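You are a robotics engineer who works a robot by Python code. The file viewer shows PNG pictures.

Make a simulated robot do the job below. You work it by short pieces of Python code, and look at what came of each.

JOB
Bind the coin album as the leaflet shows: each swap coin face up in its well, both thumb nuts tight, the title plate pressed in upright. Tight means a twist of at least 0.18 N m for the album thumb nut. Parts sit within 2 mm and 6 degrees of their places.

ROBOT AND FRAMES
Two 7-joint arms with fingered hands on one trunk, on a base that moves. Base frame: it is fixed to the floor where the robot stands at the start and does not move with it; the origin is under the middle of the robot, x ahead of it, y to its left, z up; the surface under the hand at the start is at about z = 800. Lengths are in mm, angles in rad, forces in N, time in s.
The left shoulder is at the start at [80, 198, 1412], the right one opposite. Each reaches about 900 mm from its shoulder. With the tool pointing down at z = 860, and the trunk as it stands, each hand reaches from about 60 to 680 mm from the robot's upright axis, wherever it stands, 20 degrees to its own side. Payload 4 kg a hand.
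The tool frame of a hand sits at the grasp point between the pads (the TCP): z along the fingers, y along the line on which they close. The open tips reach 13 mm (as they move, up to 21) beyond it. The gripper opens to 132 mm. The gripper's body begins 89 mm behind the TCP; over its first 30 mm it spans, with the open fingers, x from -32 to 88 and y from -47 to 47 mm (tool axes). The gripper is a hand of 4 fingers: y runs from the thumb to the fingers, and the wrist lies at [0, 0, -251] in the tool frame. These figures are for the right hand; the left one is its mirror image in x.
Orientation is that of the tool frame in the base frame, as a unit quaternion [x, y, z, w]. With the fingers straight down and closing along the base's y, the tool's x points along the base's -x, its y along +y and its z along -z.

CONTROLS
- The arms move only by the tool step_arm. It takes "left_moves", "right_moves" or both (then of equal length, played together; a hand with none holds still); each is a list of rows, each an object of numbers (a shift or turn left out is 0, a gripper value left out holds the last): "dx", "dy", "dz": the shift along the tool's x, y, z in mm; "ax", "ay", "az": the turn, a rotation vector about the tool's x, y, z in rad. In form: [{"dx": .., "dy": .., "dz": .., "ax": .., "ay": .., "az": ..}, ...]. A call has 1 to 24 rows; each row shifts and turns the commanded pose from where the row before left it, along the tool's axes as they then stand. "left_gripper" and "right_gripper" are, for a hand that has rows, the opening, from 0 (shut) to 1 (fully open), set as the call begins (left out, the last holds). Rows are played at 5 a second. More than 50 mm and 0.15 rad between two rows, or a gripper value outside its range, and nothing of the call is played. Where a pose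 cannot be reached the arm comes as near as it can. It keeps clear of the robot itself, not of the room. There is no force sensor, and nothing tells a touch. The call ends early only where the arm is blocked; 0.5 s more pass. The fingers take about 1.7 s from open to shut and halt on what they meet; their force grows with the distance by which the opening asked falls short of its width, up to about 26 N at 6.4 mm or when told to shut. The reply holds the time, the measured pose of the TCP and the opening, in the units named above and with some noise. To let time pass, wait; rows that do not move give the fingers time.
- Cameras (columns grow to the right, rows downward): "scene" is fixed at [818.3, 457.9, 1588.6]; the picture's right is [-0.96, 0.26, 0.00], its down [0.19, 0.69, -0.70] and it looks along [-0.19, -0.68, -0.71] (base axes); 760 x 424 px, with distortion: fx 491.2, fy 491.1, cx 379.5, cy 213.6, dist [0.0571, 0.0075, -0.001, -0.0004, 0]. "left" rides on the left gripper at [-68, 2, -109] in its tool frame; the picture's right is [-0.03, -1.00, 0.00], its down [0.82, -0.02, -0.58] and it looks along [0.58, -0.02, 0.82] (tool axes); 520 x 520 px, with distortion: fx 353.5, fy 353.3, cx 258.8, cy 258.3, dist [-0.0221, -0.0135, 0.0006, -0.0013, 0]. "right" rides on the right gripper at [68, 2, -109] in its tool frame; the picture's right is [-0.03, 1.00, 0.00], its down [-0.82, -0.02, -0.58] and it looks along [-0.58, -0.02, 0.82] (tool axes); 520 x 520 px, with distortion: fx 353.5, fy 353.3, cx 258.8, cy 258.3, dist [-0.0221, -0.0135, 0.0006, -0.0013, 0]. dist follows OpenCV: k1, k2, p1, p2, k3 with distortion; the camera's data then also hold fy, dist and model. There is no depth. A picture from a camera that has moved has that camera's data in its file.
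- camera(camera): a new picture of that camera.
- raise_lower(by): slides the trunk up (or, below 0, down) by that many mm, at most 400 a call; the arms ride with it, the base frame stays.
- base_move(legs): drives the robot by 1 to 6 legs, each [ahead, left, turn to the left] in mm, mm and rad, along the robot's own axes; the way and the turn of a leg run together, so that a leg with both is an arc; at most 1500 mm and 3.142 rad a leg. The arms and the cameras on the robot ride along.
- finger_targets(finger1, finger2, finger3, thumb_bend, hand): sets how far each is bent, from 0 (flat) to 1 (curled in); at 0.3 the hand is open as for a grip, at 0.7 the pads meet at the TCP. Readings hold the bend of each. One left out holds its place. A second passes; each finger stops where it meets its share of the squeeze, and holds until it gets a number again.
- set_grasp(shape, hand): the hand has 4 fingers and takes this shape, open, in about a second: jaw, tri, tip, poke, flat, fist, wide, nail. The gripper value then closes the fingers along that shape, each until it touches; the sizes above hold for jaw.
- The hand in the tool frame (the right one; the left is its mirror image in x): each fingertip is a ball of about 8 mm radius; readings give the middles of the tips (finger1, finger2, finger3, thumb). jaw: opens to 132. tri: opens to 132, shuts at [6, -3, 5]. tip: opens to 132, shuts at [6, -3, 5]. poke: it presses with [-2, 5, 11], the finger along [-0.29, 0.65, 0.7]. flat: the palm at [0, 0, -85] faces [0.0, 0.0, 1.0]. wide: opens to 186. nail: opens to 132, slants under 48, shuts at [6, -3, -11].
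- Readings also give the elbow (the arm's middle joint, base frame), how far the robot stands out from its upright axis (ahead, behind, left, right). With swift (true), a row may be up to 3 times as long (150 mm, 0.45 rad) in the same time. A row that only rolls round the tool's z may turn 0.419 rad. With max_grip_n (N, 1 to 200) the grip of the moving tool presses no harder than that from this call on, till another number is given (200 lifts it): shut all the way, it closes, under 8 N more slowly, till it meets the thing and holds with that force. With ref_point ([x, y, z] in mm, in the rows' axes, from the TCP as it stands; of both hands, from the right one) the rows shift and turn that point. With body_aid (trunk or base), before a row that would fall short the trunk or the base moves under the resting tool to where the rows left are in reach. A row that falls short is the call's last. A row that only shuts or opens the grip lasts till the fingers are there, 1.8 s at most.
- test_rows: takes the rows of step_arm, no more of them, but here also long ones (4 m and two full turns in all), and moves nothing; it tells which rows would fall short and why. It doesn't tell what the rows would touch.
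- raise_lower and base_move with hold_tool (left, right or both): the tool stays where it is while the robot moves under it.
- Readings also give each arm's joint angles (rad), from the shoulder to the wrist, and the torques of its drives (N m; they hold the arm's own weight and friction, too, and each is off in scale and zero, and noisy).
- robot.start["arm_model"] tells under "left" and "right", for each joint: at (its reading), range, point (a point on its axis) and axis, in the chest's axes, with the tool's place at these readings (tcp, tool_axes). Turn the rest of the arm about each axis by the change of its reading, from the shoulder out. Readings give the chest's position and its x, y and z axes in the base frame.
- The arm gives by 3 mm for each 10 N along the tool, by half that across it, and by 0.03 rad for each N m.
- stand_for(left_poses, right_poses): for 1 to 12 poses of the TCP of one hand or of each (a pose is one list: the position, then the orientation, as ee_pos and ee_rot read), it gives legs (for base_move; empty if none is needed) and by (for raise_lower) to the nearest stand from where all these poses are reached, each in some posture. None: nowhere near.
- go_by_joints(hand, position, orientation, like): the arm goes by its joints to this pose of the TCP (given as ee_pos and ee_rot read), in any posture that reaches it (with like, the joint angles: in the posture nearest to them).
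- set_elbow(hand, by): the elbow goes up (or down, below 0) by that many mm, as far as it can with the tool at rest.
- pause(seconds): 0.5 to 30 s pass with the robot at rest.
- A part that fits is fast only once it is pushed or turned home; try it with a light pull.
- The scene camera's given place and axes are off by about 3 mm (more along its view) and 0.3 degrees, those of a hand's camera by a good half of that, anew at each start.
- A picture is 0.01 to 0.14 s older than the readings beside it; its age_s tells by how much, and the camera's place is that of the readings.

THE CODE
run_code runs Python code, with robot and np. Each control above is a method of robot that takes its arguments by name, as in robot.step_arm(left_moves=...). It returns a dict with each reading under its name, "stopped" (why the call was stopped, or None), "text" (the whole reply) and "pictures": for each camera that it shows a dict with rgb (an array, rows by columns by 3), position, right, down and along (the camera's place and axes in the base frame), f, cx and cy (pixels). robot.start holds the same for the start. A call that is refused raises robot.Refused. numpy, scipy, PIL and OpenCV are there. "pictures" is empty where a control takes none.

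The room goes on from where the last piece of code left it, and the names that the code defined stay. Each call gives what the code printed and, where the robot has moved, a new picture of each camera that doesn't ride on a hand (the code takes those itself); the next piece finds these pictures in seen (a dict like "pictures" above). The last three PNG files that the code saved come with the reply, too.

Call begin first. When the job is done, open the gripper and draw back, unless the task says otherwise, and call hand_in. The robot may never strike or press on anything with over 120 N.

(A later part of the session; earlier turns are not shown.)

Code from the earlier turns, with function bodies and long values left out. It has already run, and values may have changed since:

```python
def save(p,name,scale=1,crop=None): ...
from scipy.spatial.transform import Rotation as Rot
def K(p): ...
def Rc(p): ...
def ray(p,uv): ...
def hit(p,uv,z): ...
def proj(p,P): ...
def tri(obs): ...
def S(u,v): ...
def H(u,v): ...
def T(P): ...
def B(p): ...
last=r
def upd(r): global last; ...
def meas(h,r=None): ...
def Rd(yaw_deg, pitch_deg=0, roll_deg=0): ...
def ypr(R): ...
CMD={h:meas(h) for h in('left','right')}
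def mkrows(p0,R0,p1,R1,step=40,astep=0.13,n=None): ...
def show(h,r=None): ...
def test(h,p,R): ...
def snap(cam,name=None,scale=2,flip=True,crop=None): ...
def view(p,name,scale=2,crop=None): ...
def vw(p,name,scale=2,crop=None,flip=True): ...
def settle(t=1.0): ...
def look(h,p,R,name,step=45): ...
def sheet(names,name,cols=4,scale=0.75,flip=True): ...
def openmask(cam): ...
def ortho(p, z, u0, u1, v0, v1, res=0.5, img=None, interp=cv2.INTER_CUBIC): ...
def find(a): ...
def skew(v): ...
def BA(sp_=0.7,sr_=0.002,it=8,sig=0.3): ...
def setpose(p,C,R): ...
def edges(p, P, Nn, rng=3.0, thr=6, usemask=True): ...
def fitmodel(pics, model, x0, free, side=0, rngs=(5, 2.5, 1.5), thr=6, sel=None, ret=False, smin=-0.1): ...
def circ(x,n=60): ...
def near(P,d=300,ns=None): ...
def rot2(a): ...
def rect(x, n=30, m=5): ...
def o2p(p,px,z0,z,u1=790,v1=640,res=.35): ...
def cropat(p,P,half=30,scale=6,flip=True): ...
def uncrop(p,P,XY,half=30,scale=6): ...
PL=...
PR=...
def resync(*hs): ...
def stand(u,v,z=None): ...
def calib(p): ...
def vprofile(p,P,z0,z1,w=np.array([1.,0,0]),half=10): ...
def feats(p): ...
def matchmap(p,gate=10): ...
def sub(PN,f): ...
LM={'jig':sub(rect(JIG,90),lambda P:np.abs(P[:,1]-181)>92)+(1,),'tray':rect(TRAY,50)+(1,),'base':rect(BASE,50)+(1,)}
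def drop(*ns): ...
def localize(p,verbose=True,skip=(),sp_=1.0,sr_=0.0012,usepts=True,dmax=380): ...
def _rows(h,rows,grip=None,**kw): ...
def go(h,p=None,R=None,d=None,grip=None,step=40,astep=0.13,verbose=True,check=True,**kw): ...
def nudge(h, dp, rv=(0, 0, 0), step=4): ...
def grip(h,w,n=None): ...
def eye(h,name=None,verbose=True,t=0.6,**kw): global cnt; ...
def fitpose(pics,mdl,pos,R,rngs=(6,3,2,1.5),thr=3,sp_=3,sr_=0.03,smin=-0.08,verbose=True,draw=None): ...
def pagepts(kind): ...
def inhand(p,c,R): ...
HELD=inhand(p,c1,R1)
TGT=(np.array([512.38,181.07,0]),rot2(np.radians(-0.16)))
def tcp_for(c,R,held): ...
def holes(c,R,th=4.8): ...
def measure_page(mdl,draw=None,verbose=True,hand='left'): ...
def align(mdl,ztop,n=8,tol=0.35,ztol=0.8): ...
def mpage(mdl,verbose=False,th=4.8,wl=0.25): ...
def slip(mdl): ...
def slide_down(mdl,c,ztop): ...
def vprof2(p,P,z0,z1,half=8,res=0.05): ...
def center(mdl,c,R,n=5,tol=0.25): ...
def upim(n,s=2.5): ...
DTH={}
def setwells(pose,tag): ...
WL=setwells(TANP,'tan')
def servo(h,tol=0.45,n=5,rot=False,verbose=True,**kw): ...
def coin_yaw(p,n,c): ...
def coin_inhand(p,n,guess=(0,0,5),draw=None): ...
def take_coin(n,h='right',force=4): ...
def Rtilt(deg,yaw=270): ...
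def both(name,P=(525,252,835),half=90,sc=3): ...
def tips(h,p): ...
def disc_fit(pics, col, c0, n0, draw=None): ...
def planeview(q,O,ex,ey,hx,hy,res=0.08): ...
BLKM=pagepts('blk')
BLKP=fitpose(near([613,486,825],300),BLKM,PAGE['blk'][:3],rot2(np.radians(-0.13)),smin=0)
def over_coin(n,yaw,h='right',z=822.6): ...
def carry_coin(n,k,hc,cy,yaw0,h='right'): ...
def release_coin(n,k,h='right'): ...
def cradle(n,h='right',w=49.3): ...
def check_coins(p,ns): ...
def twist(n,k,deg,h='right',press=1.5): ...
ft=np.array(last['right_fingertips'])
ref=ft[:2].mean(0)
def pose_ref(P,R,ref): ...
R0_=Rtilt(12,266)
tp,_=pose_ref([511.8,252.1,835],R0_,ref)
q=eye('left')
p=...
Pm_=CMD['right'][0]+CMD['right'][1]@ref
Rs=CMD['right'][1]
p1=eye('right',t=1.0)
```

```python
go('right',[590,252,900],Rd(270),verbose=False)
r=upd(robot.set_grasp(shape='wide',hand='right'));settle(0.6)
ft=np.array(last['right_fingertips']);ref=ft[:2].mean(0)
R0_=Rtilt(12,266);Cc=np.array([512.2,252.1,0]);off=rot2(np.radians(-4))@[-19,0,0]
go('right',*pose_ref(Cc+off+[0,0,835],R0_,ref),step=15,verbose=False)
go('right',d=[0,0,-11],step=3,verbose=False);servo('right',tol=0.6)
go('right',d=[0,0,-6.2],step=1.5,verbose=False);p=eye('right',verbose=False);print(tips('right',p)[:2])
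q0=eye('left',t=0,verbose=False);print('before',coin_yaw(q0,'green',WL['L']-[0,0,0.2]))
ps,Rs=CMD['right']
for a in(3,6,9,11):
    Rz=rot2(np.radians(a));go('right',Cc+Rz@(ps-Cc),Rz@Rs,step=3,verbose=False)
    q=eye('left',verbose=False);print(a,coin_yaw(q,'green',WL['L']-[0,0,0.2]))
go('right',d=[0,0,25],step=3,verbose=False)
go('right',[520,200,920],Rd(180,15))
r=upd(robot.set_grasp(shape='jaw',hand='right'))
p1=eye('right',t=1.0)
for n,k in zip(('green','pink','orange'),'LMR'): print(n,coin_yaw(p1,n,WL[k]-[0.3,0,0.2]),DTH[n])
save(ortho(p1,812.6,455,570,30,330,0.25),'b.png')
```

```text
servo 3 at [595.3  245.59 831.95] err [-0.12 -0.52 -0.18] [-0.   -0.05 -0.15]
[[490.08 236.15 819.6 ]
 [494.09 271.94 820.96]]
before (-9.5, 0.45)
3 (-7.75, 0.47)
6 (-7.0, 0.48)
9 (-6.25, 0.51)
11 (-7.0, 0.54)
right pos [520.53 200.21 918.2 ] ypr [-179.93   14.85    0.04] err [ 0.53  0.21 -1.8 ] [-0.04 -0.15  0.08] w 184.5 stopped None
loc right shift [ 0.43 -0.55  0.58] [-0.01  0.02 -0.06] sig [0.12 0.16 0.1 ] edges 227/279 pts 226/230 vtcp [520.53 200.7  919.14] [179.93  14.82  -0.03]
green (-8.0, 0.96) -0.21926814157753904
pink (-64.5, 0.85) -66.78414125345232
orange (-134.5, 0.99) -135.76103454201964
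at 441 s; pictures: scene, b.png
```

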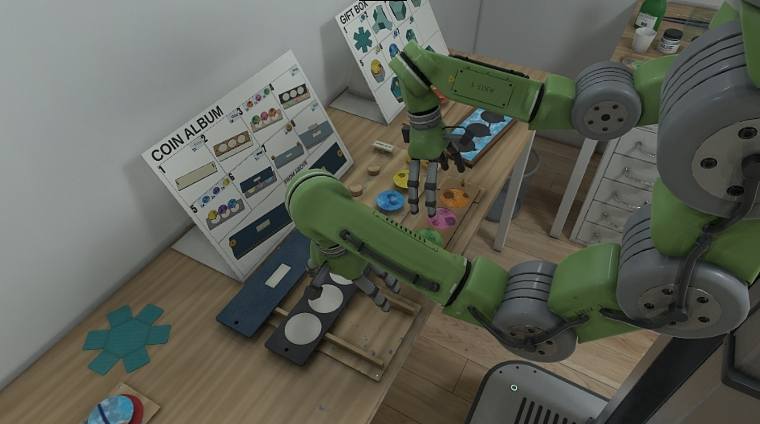

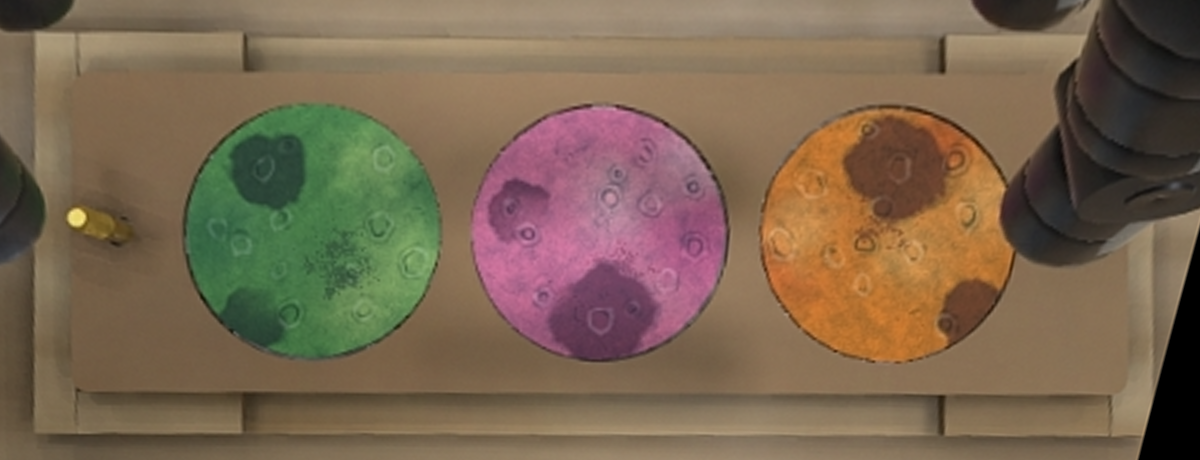

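```python
go('right',[590,252,900],Rd(270),verbose=False)
r=upd(robot.set_grasp(shape='wide',hand='right'));settle(0.6)
ft=np.array(last['right_fingertips']);ref=ft[:2].mean(0)
R0_=Rtilt(12,270);R0_=rot2(np.radians(-12))@R0_;off=rot2(np.radians(-12))@[-19,0,0]
go('right',*pose_ref(Cc+off+[0,0,835],R0_,ref),step=15,verbose=False)
go('right',d=[0,0,-11],step=3,verbose=False);servo('right',tol=0.6)
go('right',d=[0,0,-7.5],step=1.5,verbose=False);p=eye('right',verbose=False);print(tips('right',p)[:2])
q0=eye('left',t=0,verbose=False);y0=coin_yaw(q0,'green',WL['L']-[0,0,0.2])[0];print('before',y0)
ps,Rs=CMD['right'];ims=[cropat(q0,WL['L'],50,5)]
for a in range(3,25,3):
    Rz=rot2(np.radians(a));go('right',Cc+Rz@(ps-Cc),Rz@Rs,step=3,verbose=False)
    q=eye('left',verbose=False);y=coin_yaw(q,'green',WL['L']-[0,0,0.2]);print(a,y)
    if y[0]-y0>7: break
ims.append(cropat(q,WL['L'],50,5));save(np.hstack(ims),'a.png')
go('right',d=[0,0,25],step=3,verbose=False)
go('right',[520,200,920],Rd(180,15))
r=upd(robot.set_grasp(shape='jaw',hand='right'))
p1=eye('right',t=1.0)
for n,k in zip(('green','pink','orange'),'LMR'): print(n,coin_yaw(p1,n,WL[k]-[0.3,0,0.2]),DTH[n])
save(ortho(p1,812.6,455,570,30,330,0.25),'b.png')
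```

```text
servo 0 at [593.6  234.59 833.25] err [-0.33 -0.08  0.02] [ 0.12 -0.32  0.03]
[[488.94 238.1  819.88]
 [497.22 273.04 820.7 ]]
before -11.0
3 (-11.0, 0.42)
6 (-10.75, 0.42)
9 (-9.5, 0.43)
12 (-8.5, 0.44)
15 (-7.5, 0.46)
18 (-7.0, 0.46)
21 (-6.25, 0.49)
24 (-6.0, 0.56)
right pos [520.82 200.63 919.2 ] ypr [179.97  14.48   0.03] err [ 0.82  0.63 -0.8 ] [-0.03 -0.52 -0.02] w 185.0 stopped None
loc right shift [ 0.35 -0.33 -0.11] [-0.03  0.04 -0.06] sig [0.12 0.16 0.1 ] edges 235/280 pts 199/207 vtcp [520.73 200.13 918.7 ] [179.98  14.71   0.06]
green (-7.0, 0.94) -0.21926814157753904
pink (-64.5, 0.85) -66.78414125345232
orange (-134.5, 0.99) -135.76103454201964
at 469 s; pictures: scene, a.png, b.png
```

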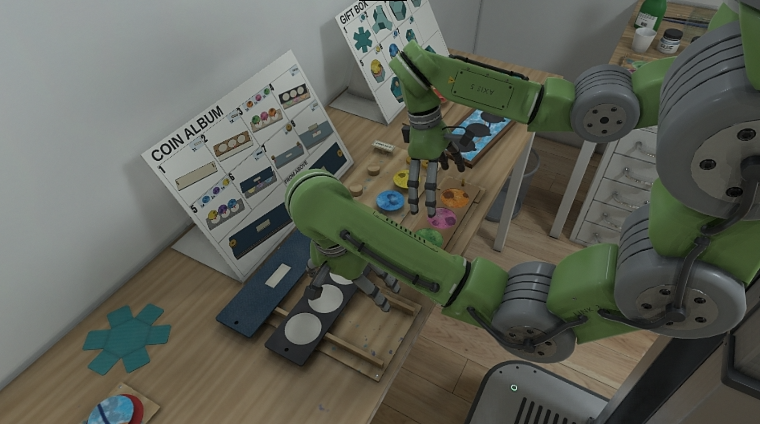

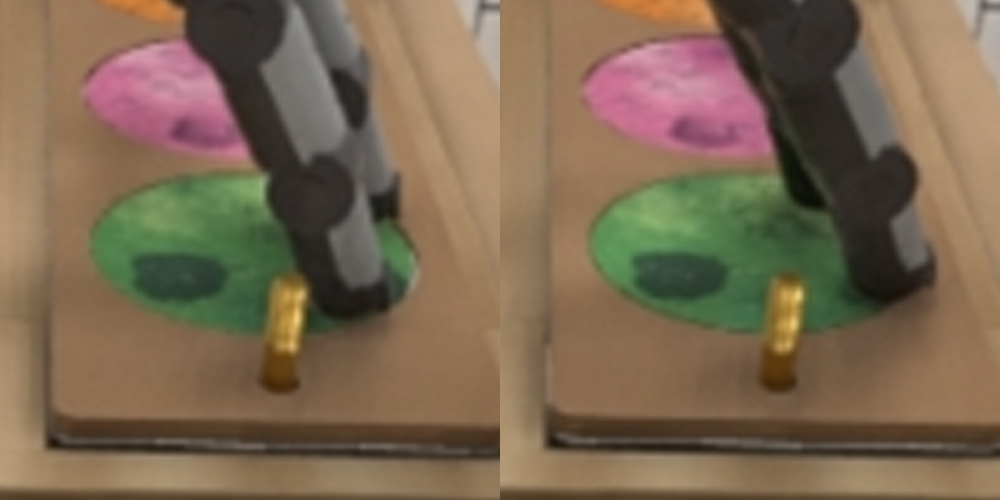

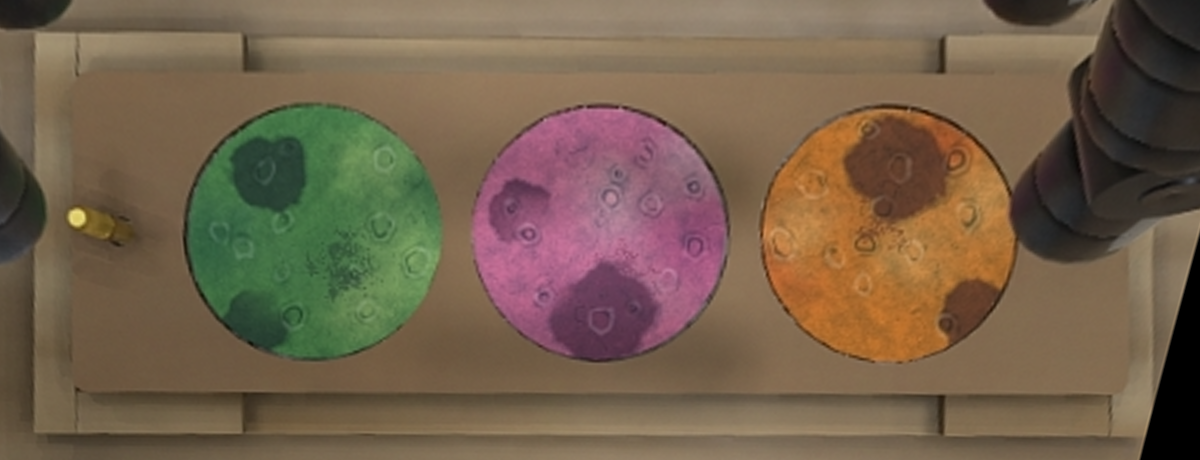

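```python
def stir(k,orbits,sign=-1,rad=5):
    go('right',[600,WL[k][1],900],Rd(270),verbose=False)
    upd(robot.set_grasp(shape='wide',hand='right'));settle(0.6)
    ref=np.array(last['right_fingertips'])[:2].mean(0);zt=WL[k][2]+8
    go('right',*pose_ref([WL[k][0],WL[k][1],zt+14.4],Rtilt(12,270),ref),step=15,verbose=False)
    go('right',d=[0,0,-11],step=3,verbose=False);servo('right',tol=0.6)
    go('right',d=[0,0,-7],step=1.5,verbose=False)
    p0,R0=CMD['right'];prev=p0;rows=[]
    for a in list(np.arange(0,orbits*360+1,30))+[None]:
        pt=p0 if a is None else p0+rad*np.array([np.cos(np.radians(sign*a)),np.sin(np.radians(sign*a)),0])
        if a is None: pt=p0+0.5*(prev-p0)
        rows+=mkrows(prev,R0,pt,R0,3);prev=pt
    for i in range(0,len(rows),24): _rows('right',rows[i:i+24])
    CMD['right']=(prev,R0)
    go('right',d=[0,0,28],step=3,verbose=False)
    go('right',[520,200,920],Rd(180,15),verbose=False)
    upd(robot.set_grasp(shape='jaw',hand='right'))
    return eye('right',t=1.0)
p1=stir('L',2)
for n,k in zip(('green','pink','orange'),'LMR'): print(n,coin_yaw(p1,n,WL[k]-[0.3,0,0.2]),DTH[n])
save(ortho(p1,812.6,455,570,30,330,0.25),'b.png')
```

```text
servo 1 at [614.78 252.36 832.48] err [ 0.36 -0.14 -0.15] [ 0.04 -0.27 -0.01]
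loc right shift [-0.13 -0.52  0.21] [-0.05  0.13 -0.1 ] sig [0.12 0.16 0.1 ] edges 241/275 pts 214/220 vtcp [521.04 200.56 919.02] [179.81  14.76   0.01]
green (-5.5, 0.96) -0.21926814157753904
pink (-65.25, 0.83) -66.78414125345232
orange (-134.0, 0.99) -135.76103454201964
at 492 s; pictures: scene, b.png
```

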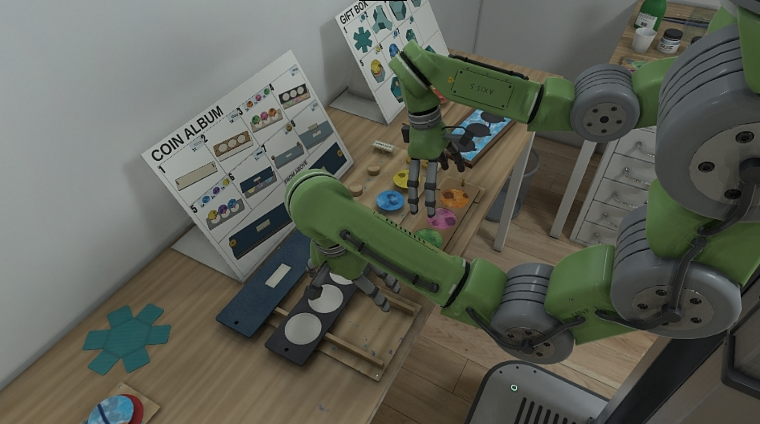

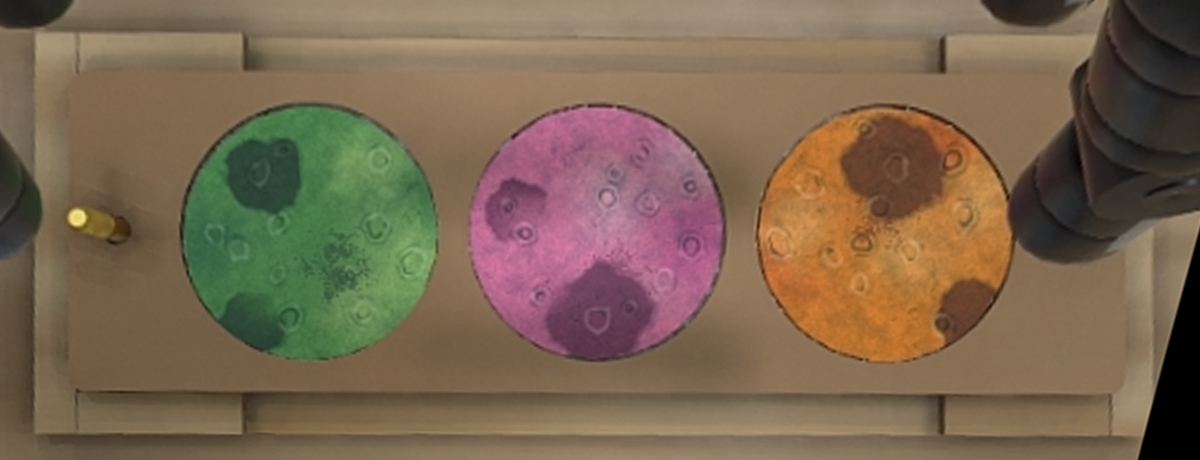

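```python
p1=stir('L',4)
for n,k in zip(('green','pink','orange'),'LMR'): print(n,coin_yaw(p1,n,WL[k]+[-0.1,0.5,-0.2]),DTH[n])
go('right',[520,5,880],Rd(270,-10),verbose=False)
q=eye('right')
save(np.vstack([ortho(p1,812.6,455,570,30,330,0.25)]),'b.png');save(cropat(q,[512,150,812],130,4),'a.png')
```

```text
servo 1 at [613.56 252.37 833.09] err [-0.41 -0.17 -0.47] [-0.22 -0.23  0.16]
loc right shift [0.14 0.36 0.06] [-0.08  0.11 -0.  ] sig [0.12 0.16 0.1 ] edges 228/273 pts 205/211 vtcp [520.69 200.46 918.61] [-179.86   14.63   -0.01]
green (-5.5, 0.97) -0.21926814157753904
pink (-64.75, 0.84) -66.78414125345232
orange (-134.5, 1.0) -135.76103454201964
loc right shift [ 0.63  0.21 -0.35] [-0.06  0.01 -0.01] sig [0.18 0.13 0.16] edges 114/129 pts 102/109 vtcp [521.38   3.27 878.84] [-89.8   -9.96   0.21]
at 525 s; pictures: scene, b.png, a.png
```

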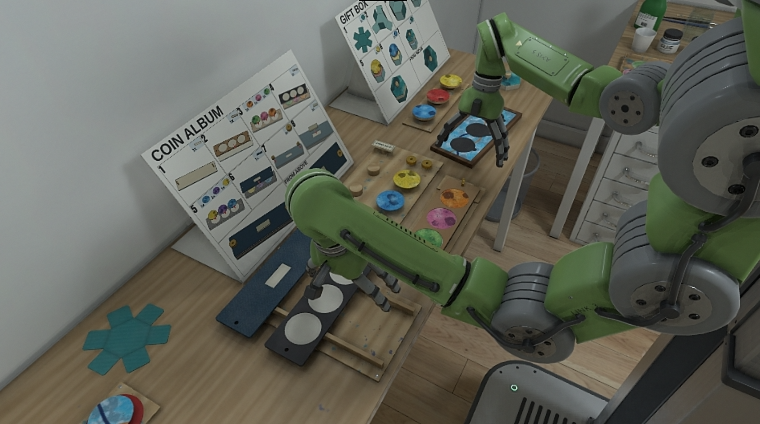

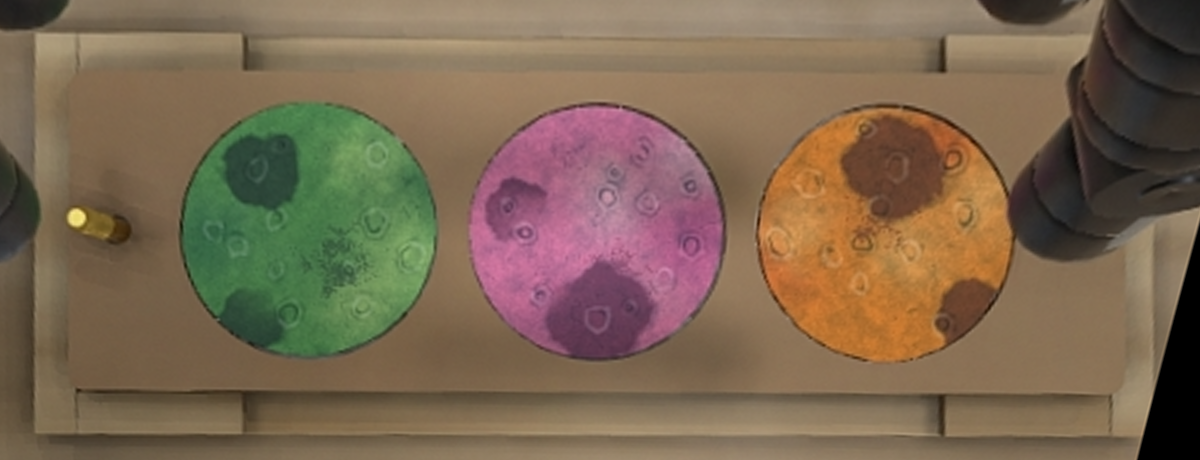

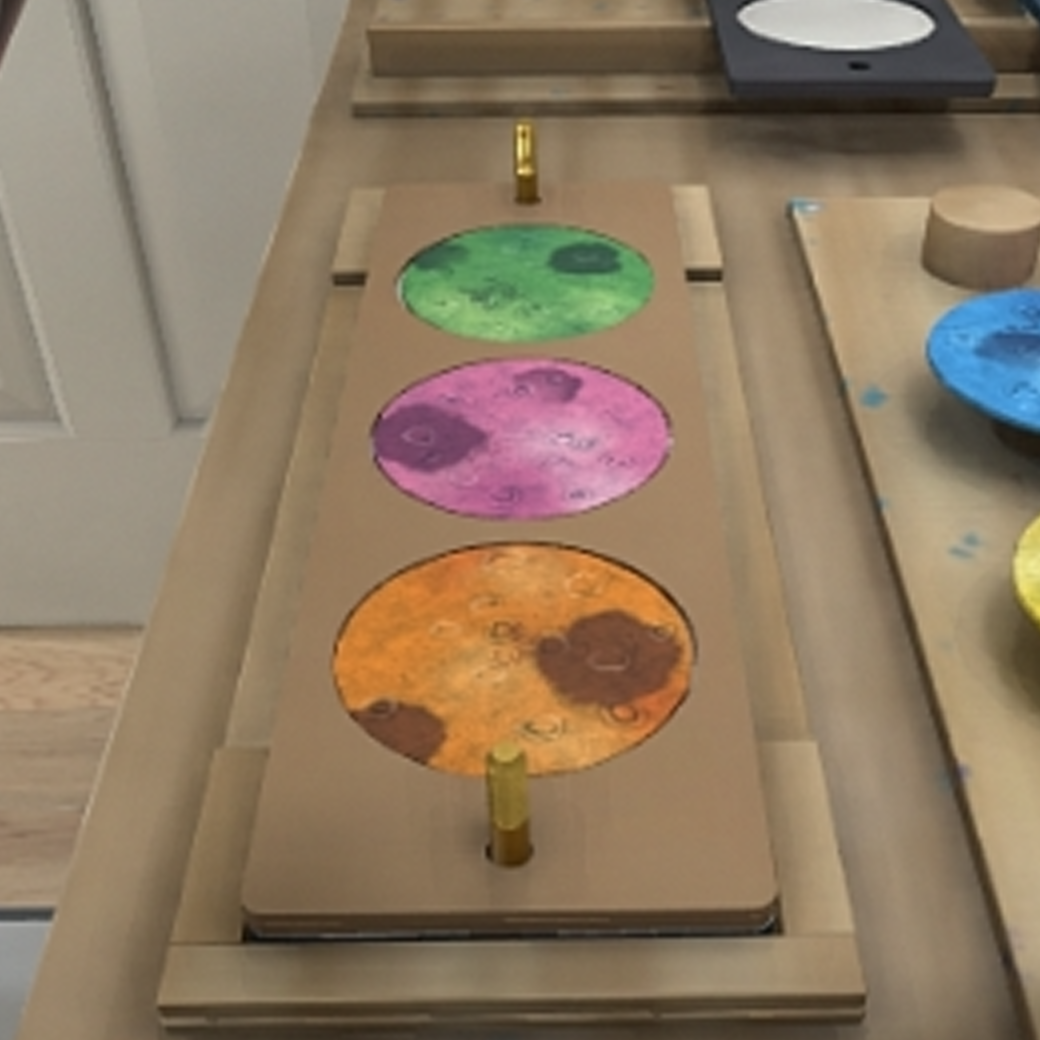

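```python
LM.pop('pg',None)
stand(72,262,1397)
go('right',[520,5,880],Rd(270,-10),verbose=False)
def grab_page(name,pose,mdl):
    global HELD
    c0,R0_=pose;yaw=np.degrees(Rot.from_matrix(R0_).as_rotvec()[2])
    go('left',[c0[0],c0[1],880],Rd(-90+yaw),grip=93/131.6,verbose=False)
    go('left',[c0[0],c0[1],848],step=10,verbose=False);servo('left',tol=0.7)
    go('left',[c0[0],c0[1],828.8],step=5,verbose=False);p=servo('left',tol=0.5)
    vw(p,'b.png',1.5)
    grip('left',0,12);drop(name)
    go('left',d=[0,0,10],step=3,verbose=False)
    p=eye('left');c1,R1=fitpose([p],mdl,c0+[0,0,10],R0_,rngs=(10,6,3,2,1.5),draw='a.png',smin=0)
    HELD=inhand(p,c1,R1);print(HELD[0])
grab_page('blk',BLKP,BLKM)
```

```text
None
None
stand [ 66.66 266.66   0.  ] 1398.0
left pos [533.22 433.93 920.3 ] ypr [-90.09  15.07   0.23] err [0. 0. 0.] [0. 0. 0.] w 131.6 stopped None
right pos [493.06 -32.91 899.6 ] ypr [-89.9   -9.88   0.22] err [0. 0. 0.] [0. 0. 0.] w 131.5 stopped None
 servo 2 at [612.84 486.32 848.15] err [-0.17  0.45  0.15] [-0.09  0.13  0.08]
 servo 1 at [612.87 485.77 828.41] err [-0.14 -0.09 -0.39] [-0.07  0.14  0.08]
left width 74.9 [[-18.0, 44.5, 5.4], [17.6, 43.8, 4.9], [17.9, -46.0, 5.0], [-18.1, -45.9, 4.6]]
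loc left shift [-0.3  -0.25  0.2 ] [-0.01 -0.01 -0.  ] sig [0.35 0.38 0.34] edges 16/31 pts 9/9 vtcp [612.93 485.69 838.72] [-90.08   0.07  -0.19]
pose [613.68 485.68 836.22] rot [-0.28  0.1  -0.25] sig [0.04 0.04 0.06] [0.04 0.14 0.02] inl 256/269
[ 0.01 -0.76  2.5 ]
at 543 s; pictures: scene, b.png, a.png
```

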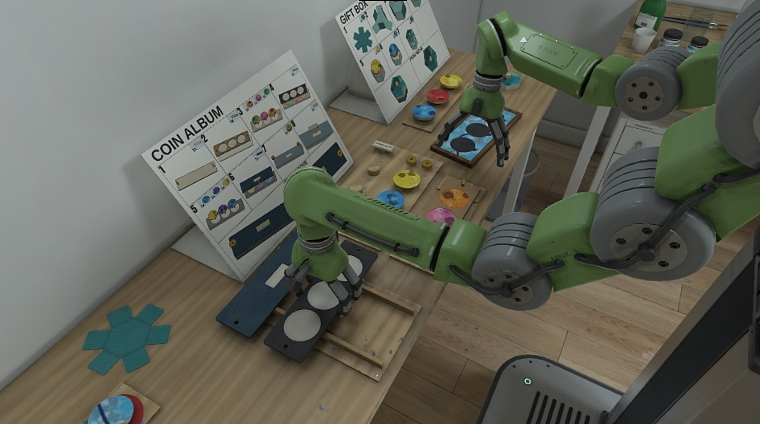

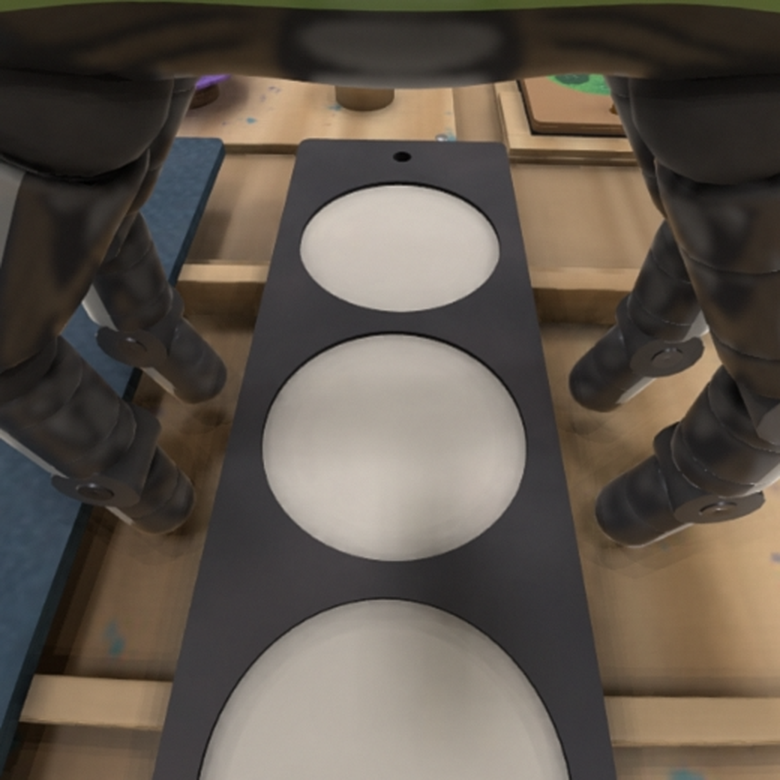

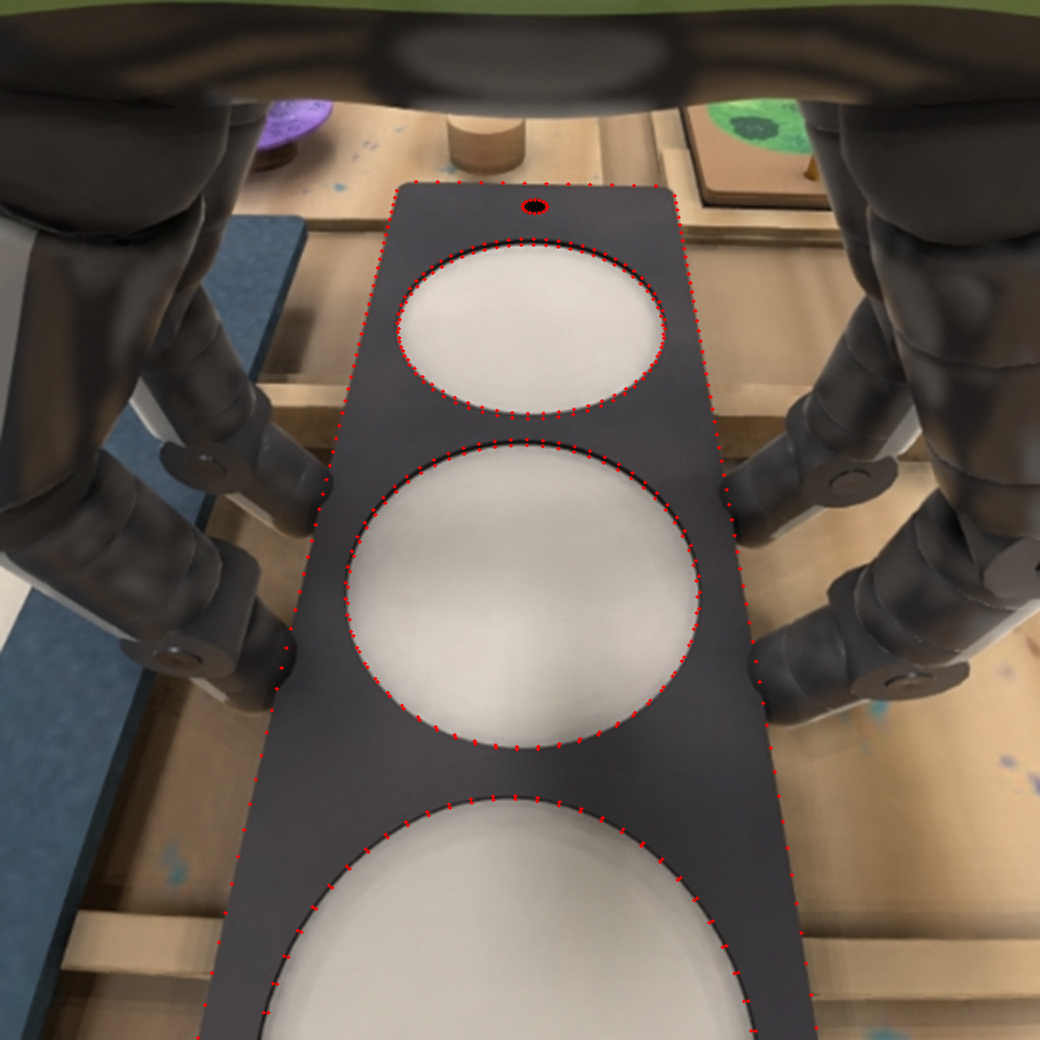

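```python
def align(mdl,ztop,n=8,tol=0.55,ztol=0.8):
    for i in range(n+1):
        c,R,p,q=mpage(mdl)
        e=TGT[0]+[0,0,ztop]-c;rv=Rot.from_matrix(TGT[1]@R.T).as_rotvec()
        a=c+R@[0,120,-4.8]-PL;b=c+R@[0,-120,-4.8]-PR
        if (max(np.linalg.norm(a[:2]),np.linalg.norm(b[:2]))<tol and abs(e[2])<ztol and abs(a[2]-b[2])<1.5) or i==n: return c,R,p,q
        g=np.where(np.abs(e)>1.2,0.85,0.55)
        nudge('left',g*e,np.where(np.abs(rv)>np.radians(0.2),0.45*rv,0))
def bring_page(mdl):
    go('left',d=[0,0,25],step=8,verbose=False)
    go('left',*tcp_for(TGT[0]+[0,0,862],TGT[1],HELD),step=20,verbose=False)
    go('left',*tcp_for(TGT[0]+[0,0,848],TGT[1],HELD),step=6,verbose=False)
    c,R,p,q=align(mdl,848,n=1)
    go('left',d=[0,0,-6.5],step=3,verbose=False)
    return align(mdl,841.5)
c,R,p,q=bring_page(BLKM)
vw(q,'a.png',1.5)
```

```text
page [514.09 182.31 849.27] [-0.2   0.06 -0.26] l-r [ 0.13 -0.76 -0.03] L [ 1.89  1.31 10.04] R [ 1.5   1.15 11.01] slip [0.05 0.   0.06] [-0.02 -0.09 -0.01]
  page [512.72 181.4  847.33] [-0.19  0.04 -0.23] l-r [-0.08 -0.75  0.02] L [0.47 0.4  8.12] R [0.2  0.24 9.05] slip [ 0.05 -0.01  0.06] [-0.02 -0.05 -0.01]
  page [513.19 180.65 840.72] [-0.18  0.02 -0.24] l-r [-0.28 -0.82  0.3 ] L [ 0.98 -0.35  1.53] R [ 0.64 -0.51  2.42] slip [ 0.05 -0.01  0.06] [-0.02 -0.06 -0.01]
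  page [512.5  180.86 841.58] [-0.28 -0.03 -0.24] l-r [ 0.59 -1.08 -1.04] L [ 0.28 -0.15  2.18] R [-0.04 -0.31  3.49] slip [ 0.05 -0.    0.06] [-0.02 -0.1  -0.01]
at 555 s; pictures: scene, a.png
```

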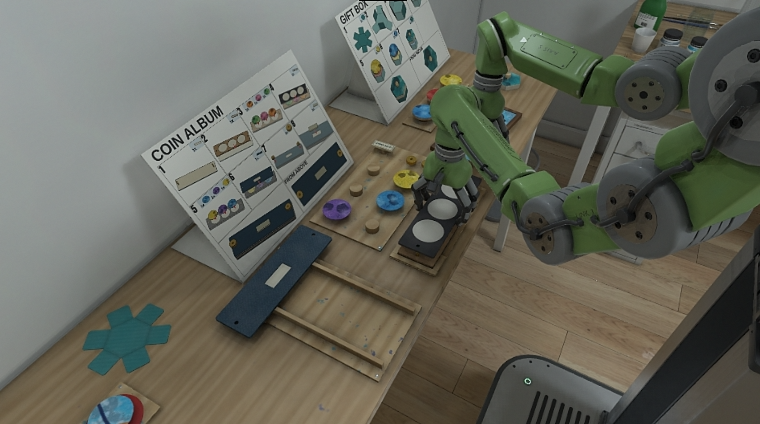

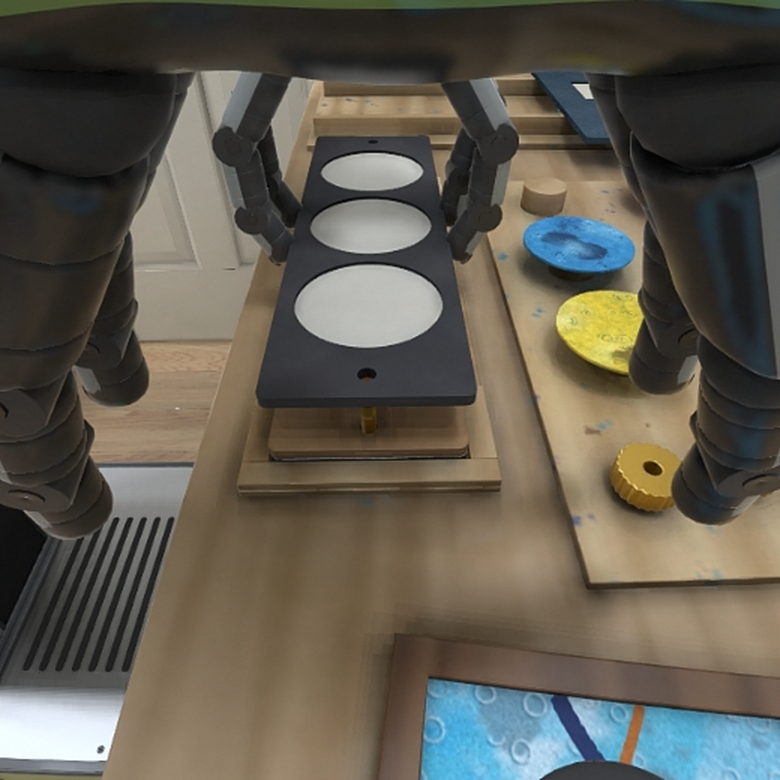

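```python
def descend(mdl,c,ztop,nmax=22):
    for i in range(nmax):
        if c[2]<ztop+0.6: break
        dz=min(1.5 if (c[2]>836.5 or 824.5<c[2]<828) else 3.0,c[2]-ztop)
        e=TGT[0]-c;e[2]=0
        if np.linalg.norm(e)>0.35: nudge('left',0.5*e)
        go('left',d=[0,0,-dz],step=2,verbose=False)
        c,R,p,q=mpage(mdl)
        s,sr=slip(mdl)
        if abs(s[2])>0.45 or np.abs(sr[:2]).max()>0.6: print('resists');return c,R,p,q,False
    return c,R,p,q,True
c,R,p,q,ok=descend(BLKM,c,819.8)
vw(q,'a.png',1.5)
```

```text
page [512.77 180.97 839.99] [-0.22  0.02 -0.27] l-r [ 0.12 -0.75 -0.13] L [ 0.61 -0.04  0.71] R [ 0.15 -0.2   1.77] slip [0.05 0.01 0.05] [-0.01 -0.11 -0.01]
  page [512.51 180.71 838.19] [-0.2  -0.04 -0.24] l-r [-0.6  -0.09  0.19] L [ 0.3  -0.3  -1.05] R [-0.04 -0.46 -0.07] slip [0.05 0.   0.05] [-0.01 -0.1  -0.01]
  page [512.1  180.91 836.74] [-0.14  0.06 -0.22] l-r [-0.43 -0.53  0.69] L [-0.16 -0.09 -2.37] R [-0.42 -0.25 -1.64] slip [ 0.04 -0.01  0.03] [ 0.   -0.05 -0.02]
  page [511.7  180.46 835.82] [-0.15  0.04 -0.22] l-r [-0.48 -0.84  0.71] L [-0.57 -0.54 -3.31] R [-0.8  -0.7  -2.54] slip [ 0.04 -0.    0.04] [-0.   -0.06 -0.02]
  page [512.4  181.53 833.11] [-0.21  0.08 -0.28] l-r [-1.38 -0.08  2.43] L [ 0.25  0.52 -6.14] R [-0.24  0.36 -5.13] slip [ 0.04 -0.02  0.05] [ 0.02 -0.03 -0.02]
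  page [512.63 180.9  829.09] [-0.17  0.04 -0.23] l-r [-0.06 -0.97 -0.01] L [  0.39  -0.11 -10.09] R [ 0.1  -0.27 -9.22] slip [ 0.04 -0.02  0.04] [ 0.01 -0.01 -0.01]
  page [512.72 181.41 825.84] [-0.2   0.04 -0.19] l-r [ 0.01 -1.08 -0.17] L [  0.39   0.4  -13.4 ] R [  0.28   0.24 -12.41] slip [ 0.03 -0.01  0.02] [ 0.02 -0.05  0.02]
  page [512.67 181.01 825.13] [-0.21  0.05 -0.2 ] l-r [ 0.07 -1.02 -0.09] L [  0.37  -0.   -14.13] R [  0.2   -0.16 -13.1 ] slip [ 0.03 -0.    0.03] [-0.01 -0.07  0.01]
  page [512.89 181.12 823.09] [-0.12  0.03 -0.21] l-r [ 0.01 -0.87 -0.19] L [  0.61   0.12 -15.97] R [  0.39  -0.04 -15.35] slip [0.02 0.03 0.01] [ 0.12 -0.04  0.01]
  page [512.11 181.12 819.99] [-0.15  0.02 -0.26] l-r [ 0.06 -0.89 -0.1 ] L [ -0.07   0.12 -19.14] R [ -0.48  -0.04 -18.37] slip [ 0.04 -0.02  0.03] [ 0.05 -0.07 -0.01]
at 569 s; pictures: scene, a.png
```

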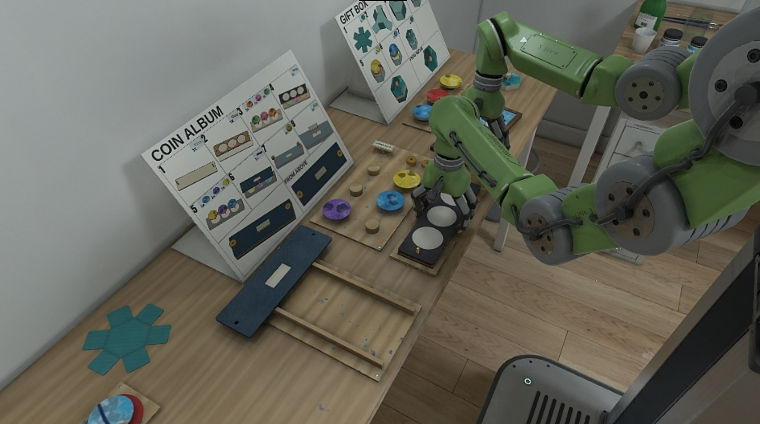

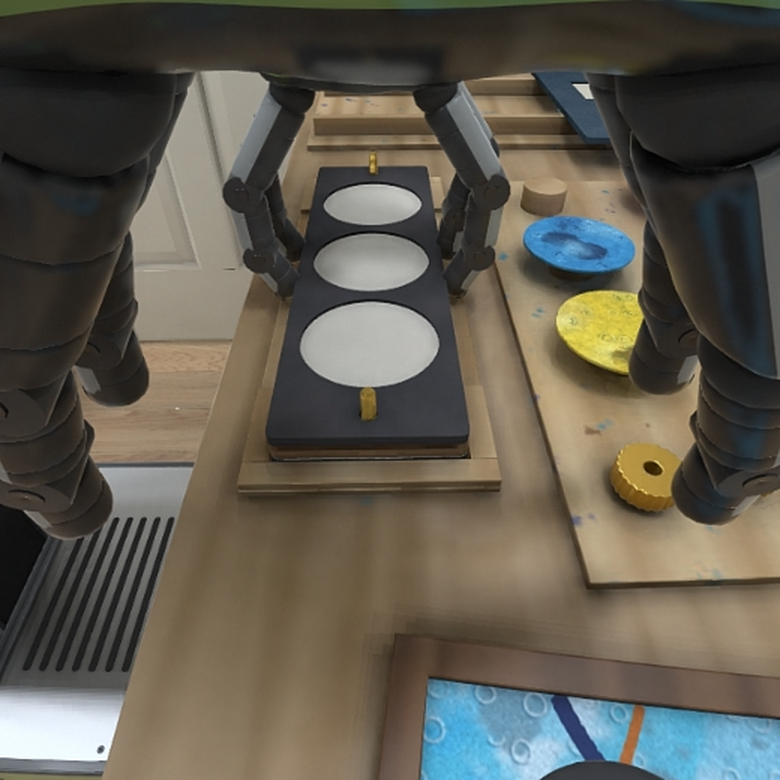

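```python
go('left',d=[0,0,-1.3],verbose=False)
grip('left',95)
go('left',d=[0,0,60],step=10,verbose=False)
p=eye('left');q=eye('right',t=0)
BLKP2=fitpose([p,q],BLKM,TGT[0]+[0,0,817.3],TGT[1],smin=0);holes(*BLKP2)
go('left',[530,430,925],Rd(-90,15),grip=1,verbose=False)
go('right',[540,100,930],Rd(270),verbose=False)
stand(100,300,1372)
go('right',[520,181,920],Rd(180,15),verbose=False);p1=eye('right')
go('right',[540,200,900],Rd(270,0),verbose=False);p2=eye('right')
for pp in(p1,p2): fitpose([pp],BLKM,*BLKP2,smin=0)
BLKP2=fitpose([p,q,p1,p2],BLKM,*BLKP2,smin=0);holes(*BLKP2)
WL=setwells(BLKP2,'blk');print(WL)
p=over_coin('yellow',285)
vw(p,'a.png',1.5)
```

```text
left width 95.0 [[-18.3, 54.8, 6.1], [17.9, 55.1, 6.0], [17.8, -55.9, 6.5], [-17.5, -54.9, 4.9]]
loc left shift [ 0.89 -0.71  0.04] [-0.07 -0.02  0.03] sig [0.25 0.16 0.2 ] edges 41/52 pts 30/32 vtcp [511.35 179.07 882.07] [-90.05  -0.02  -0.13]
loc right shift [ 0.84 -0.06 -0.48] [-0.04 -0.    0.07] sig [0.21 0.15 0.18] edges 64/69 pts 102/105 vtcp [519.75   3.69 880.85] [-89.83  -9.99   0.21]
pose [511.68 180.3  817.82] rot [-0.01 -0.02 -0.21] sig [0.03 0.04 0.04] [0.03 0.12 0.02] inl 604/620
   hole-post L [ -0.59  -0.69 -21.01]  R [ -0.8   -0.85 -20.84]
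None
None
stand [103.7  298.12   0.  ] 1372.7
left pos [563.57 462.82 898.8 ] ypr [-90.26  15.31  -0.09] err [0. 0. 0.] [0. 0. 0.] w 130.1 stopped None
right pos [575.07 132.07 906.9 ] ypr [-89.95  -0.06   0.15] err [0. 0. 0.] [0. 0. 0.] w 131.5 stopped None
loc right shift [ 0.51 -0.62 -0.06] [-0.05  0.09 -0.08] sig [0.13 0.17 0.1 ] edges 161/176 pts 198/207 vtcp [520.89 181.99 920.53] [-179.96   15.09    0.21]
loc right shift [-0.1  -1.27  0.17] [-0.01 -0.02 -0.02] sig [0.21 0.18 0.16] edges 68/73 pts 52/57 vtcp [540.59 200.84 900.64] [-90.09   0.1    0.03]
pose [511.75 180.37 817.57] rot [ 0.02  0.09 -0.18] sig [0.03 0.05 0.09] [0.07 0.22 0.02] inl 336/346
pose [511.6  180.36 817.73] rot [-0.03 -0.05 -0.19] sig [0.04 0.05 0.17] [0.09 0.22 0.03] inl 247/253
pose [511.67 180.34 817.79] rot [-0.02  0.02 -0.2 ] sig [0.02 0.02 0.03] [0.02 0.09 0.01] inl 1173/1215
   hole-post L [ -0.64  -0.65 -21.06]  R [ -0.79  -0.81 -20.85]
{'L': array([511.92, 252.34, 817.79]), 'M': array([511.67, 180.34, 817.79]), 'R': array([511.42, 108.34, 817.79])}
 servo 5 at [632.3  111.52 842.12] err [ 0.22 -0.2   0.12] [-0.04 -0.15 -0.15]
 servo 1 at [631.95 112.21 832.02] err [-0.13  0.49  0.02] [-0.06 -0.14 -0.16]
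 servo 1 at [631.88 111.54 822.17] err [-0.2  -0.18 -0.43] [-0.05 -0.12 -0.15]
61.4 [[18.6, 37.9, 4.7], [-17.4, 38.7, 4.8], [-18.9, -38.6, 4.7], [19.3, -39.3, 5.0]]
at 605 s; pictures: scene, a.png
```

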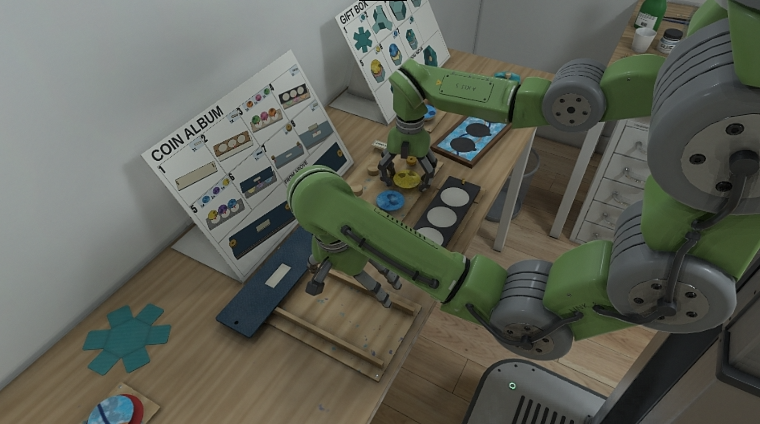

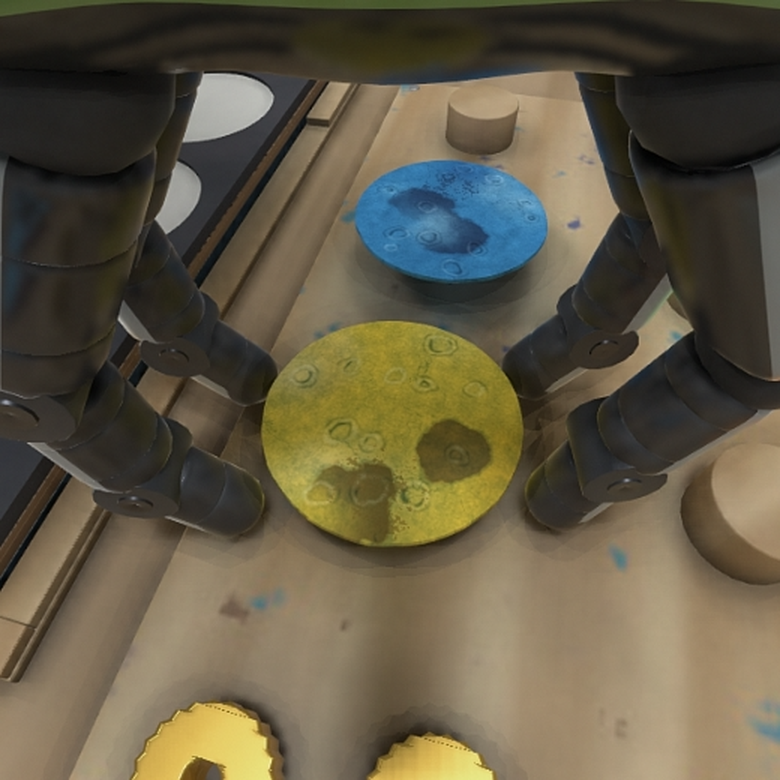

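```python
hc,cy=cradle('yellow')
p,hc,c,R,cy=carry_coin('yellow','L',hc,cy,285)
if np.linalg.norm((c-WL['L'])[:2])<1.6: p=release_coin('yellow','L');print(coin_yaw(p,'yellow',WL['L']-[0,0,.2]))
```

```text
right width 48.9 [[18.3, 32.9, 5.2], [-17.7, 32.4, 5.0], [-18.4, -32.8, 5.0], [19.1, -32.8, 6.4]]
pose [630.36 110.26 823.79] rot [-2.66  3.65  0.11] sig [0.05 0.08 0.15] [0.23 0.23 2.86] inl 92/120
in hand [ 0.87  1.8  -1.67] yaw (0.25, 0.85) want -30.67352551872673
pose [630.33 111.34 826.76] rot [-1.8   4.34  0.12] sig [0.04 0.07 0.15] [0.23 0.23 2.86] inl 94/120
in hand [ 0.37  1.1  -0.6 ] yaw (0.25, 0.84) want -30.67352551872673
pose [631.07 110.8  840.09] rot [-1.79  4.42  0.08] sig [0.05 0.08 0.16] [0.24 0.23 2.86] inl 94/119
in hand [ 0.35  1.05 -0.54] yaw (0.25, 0.85) want -30.67352551872673
 servo 2 at [512.88 251.89 854.53] err [ 0.41 -0.48 -0.47] [-0.19 -0.08  0.16]
pose [511.72 251.9  855.12] rot [0.41 4.83 0.14] sig [0.06 0.08 0.16] [0.25 0.24 2.86] inl 91/119
in hand [ 0.3   1.12 -0.59] yaw (-31.25, 0.89) want -30.67352551872673
 servo 1 at [513.09 252.86 839.85] err [0.59 0.53 0.06] [-0.08  0.02  0.14]
 servo 2 at [512.36 251.99 834.08] err [-0.14 -0.34 -0.21] [-0.13  0.05  0.13]
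pose [511.15 251.97 834.82] rot [0.41 4.81 0.13] sig [0.06 0.08 0.16] [0.25 0.23 2.86] inl 100/120
in hand [ 0.35  1.16 -0.73] yaw (-31.25, 0.87) want -30.67352551872673
disc [511.91 251.43 818.84] tilt 179.6 low [542.63 258.41 818.6 ] high [481.2  244.44 819.08] res 0.14
disc [511.99 251.57 818.46] tilt 179.4 low [535.49 230.6  818.14] high [488.49 272.55 818.78] res 0.1
disc [512.   251.55 818.53] tilt 179.5 low [538.54 234.6  818.23] high [485.45 268.5  818.83] res 0.1
well [511.92 252.34 817.79]
(-30.25, 0.92)
at 631 s; pictures: scene, b.png, a.png
```

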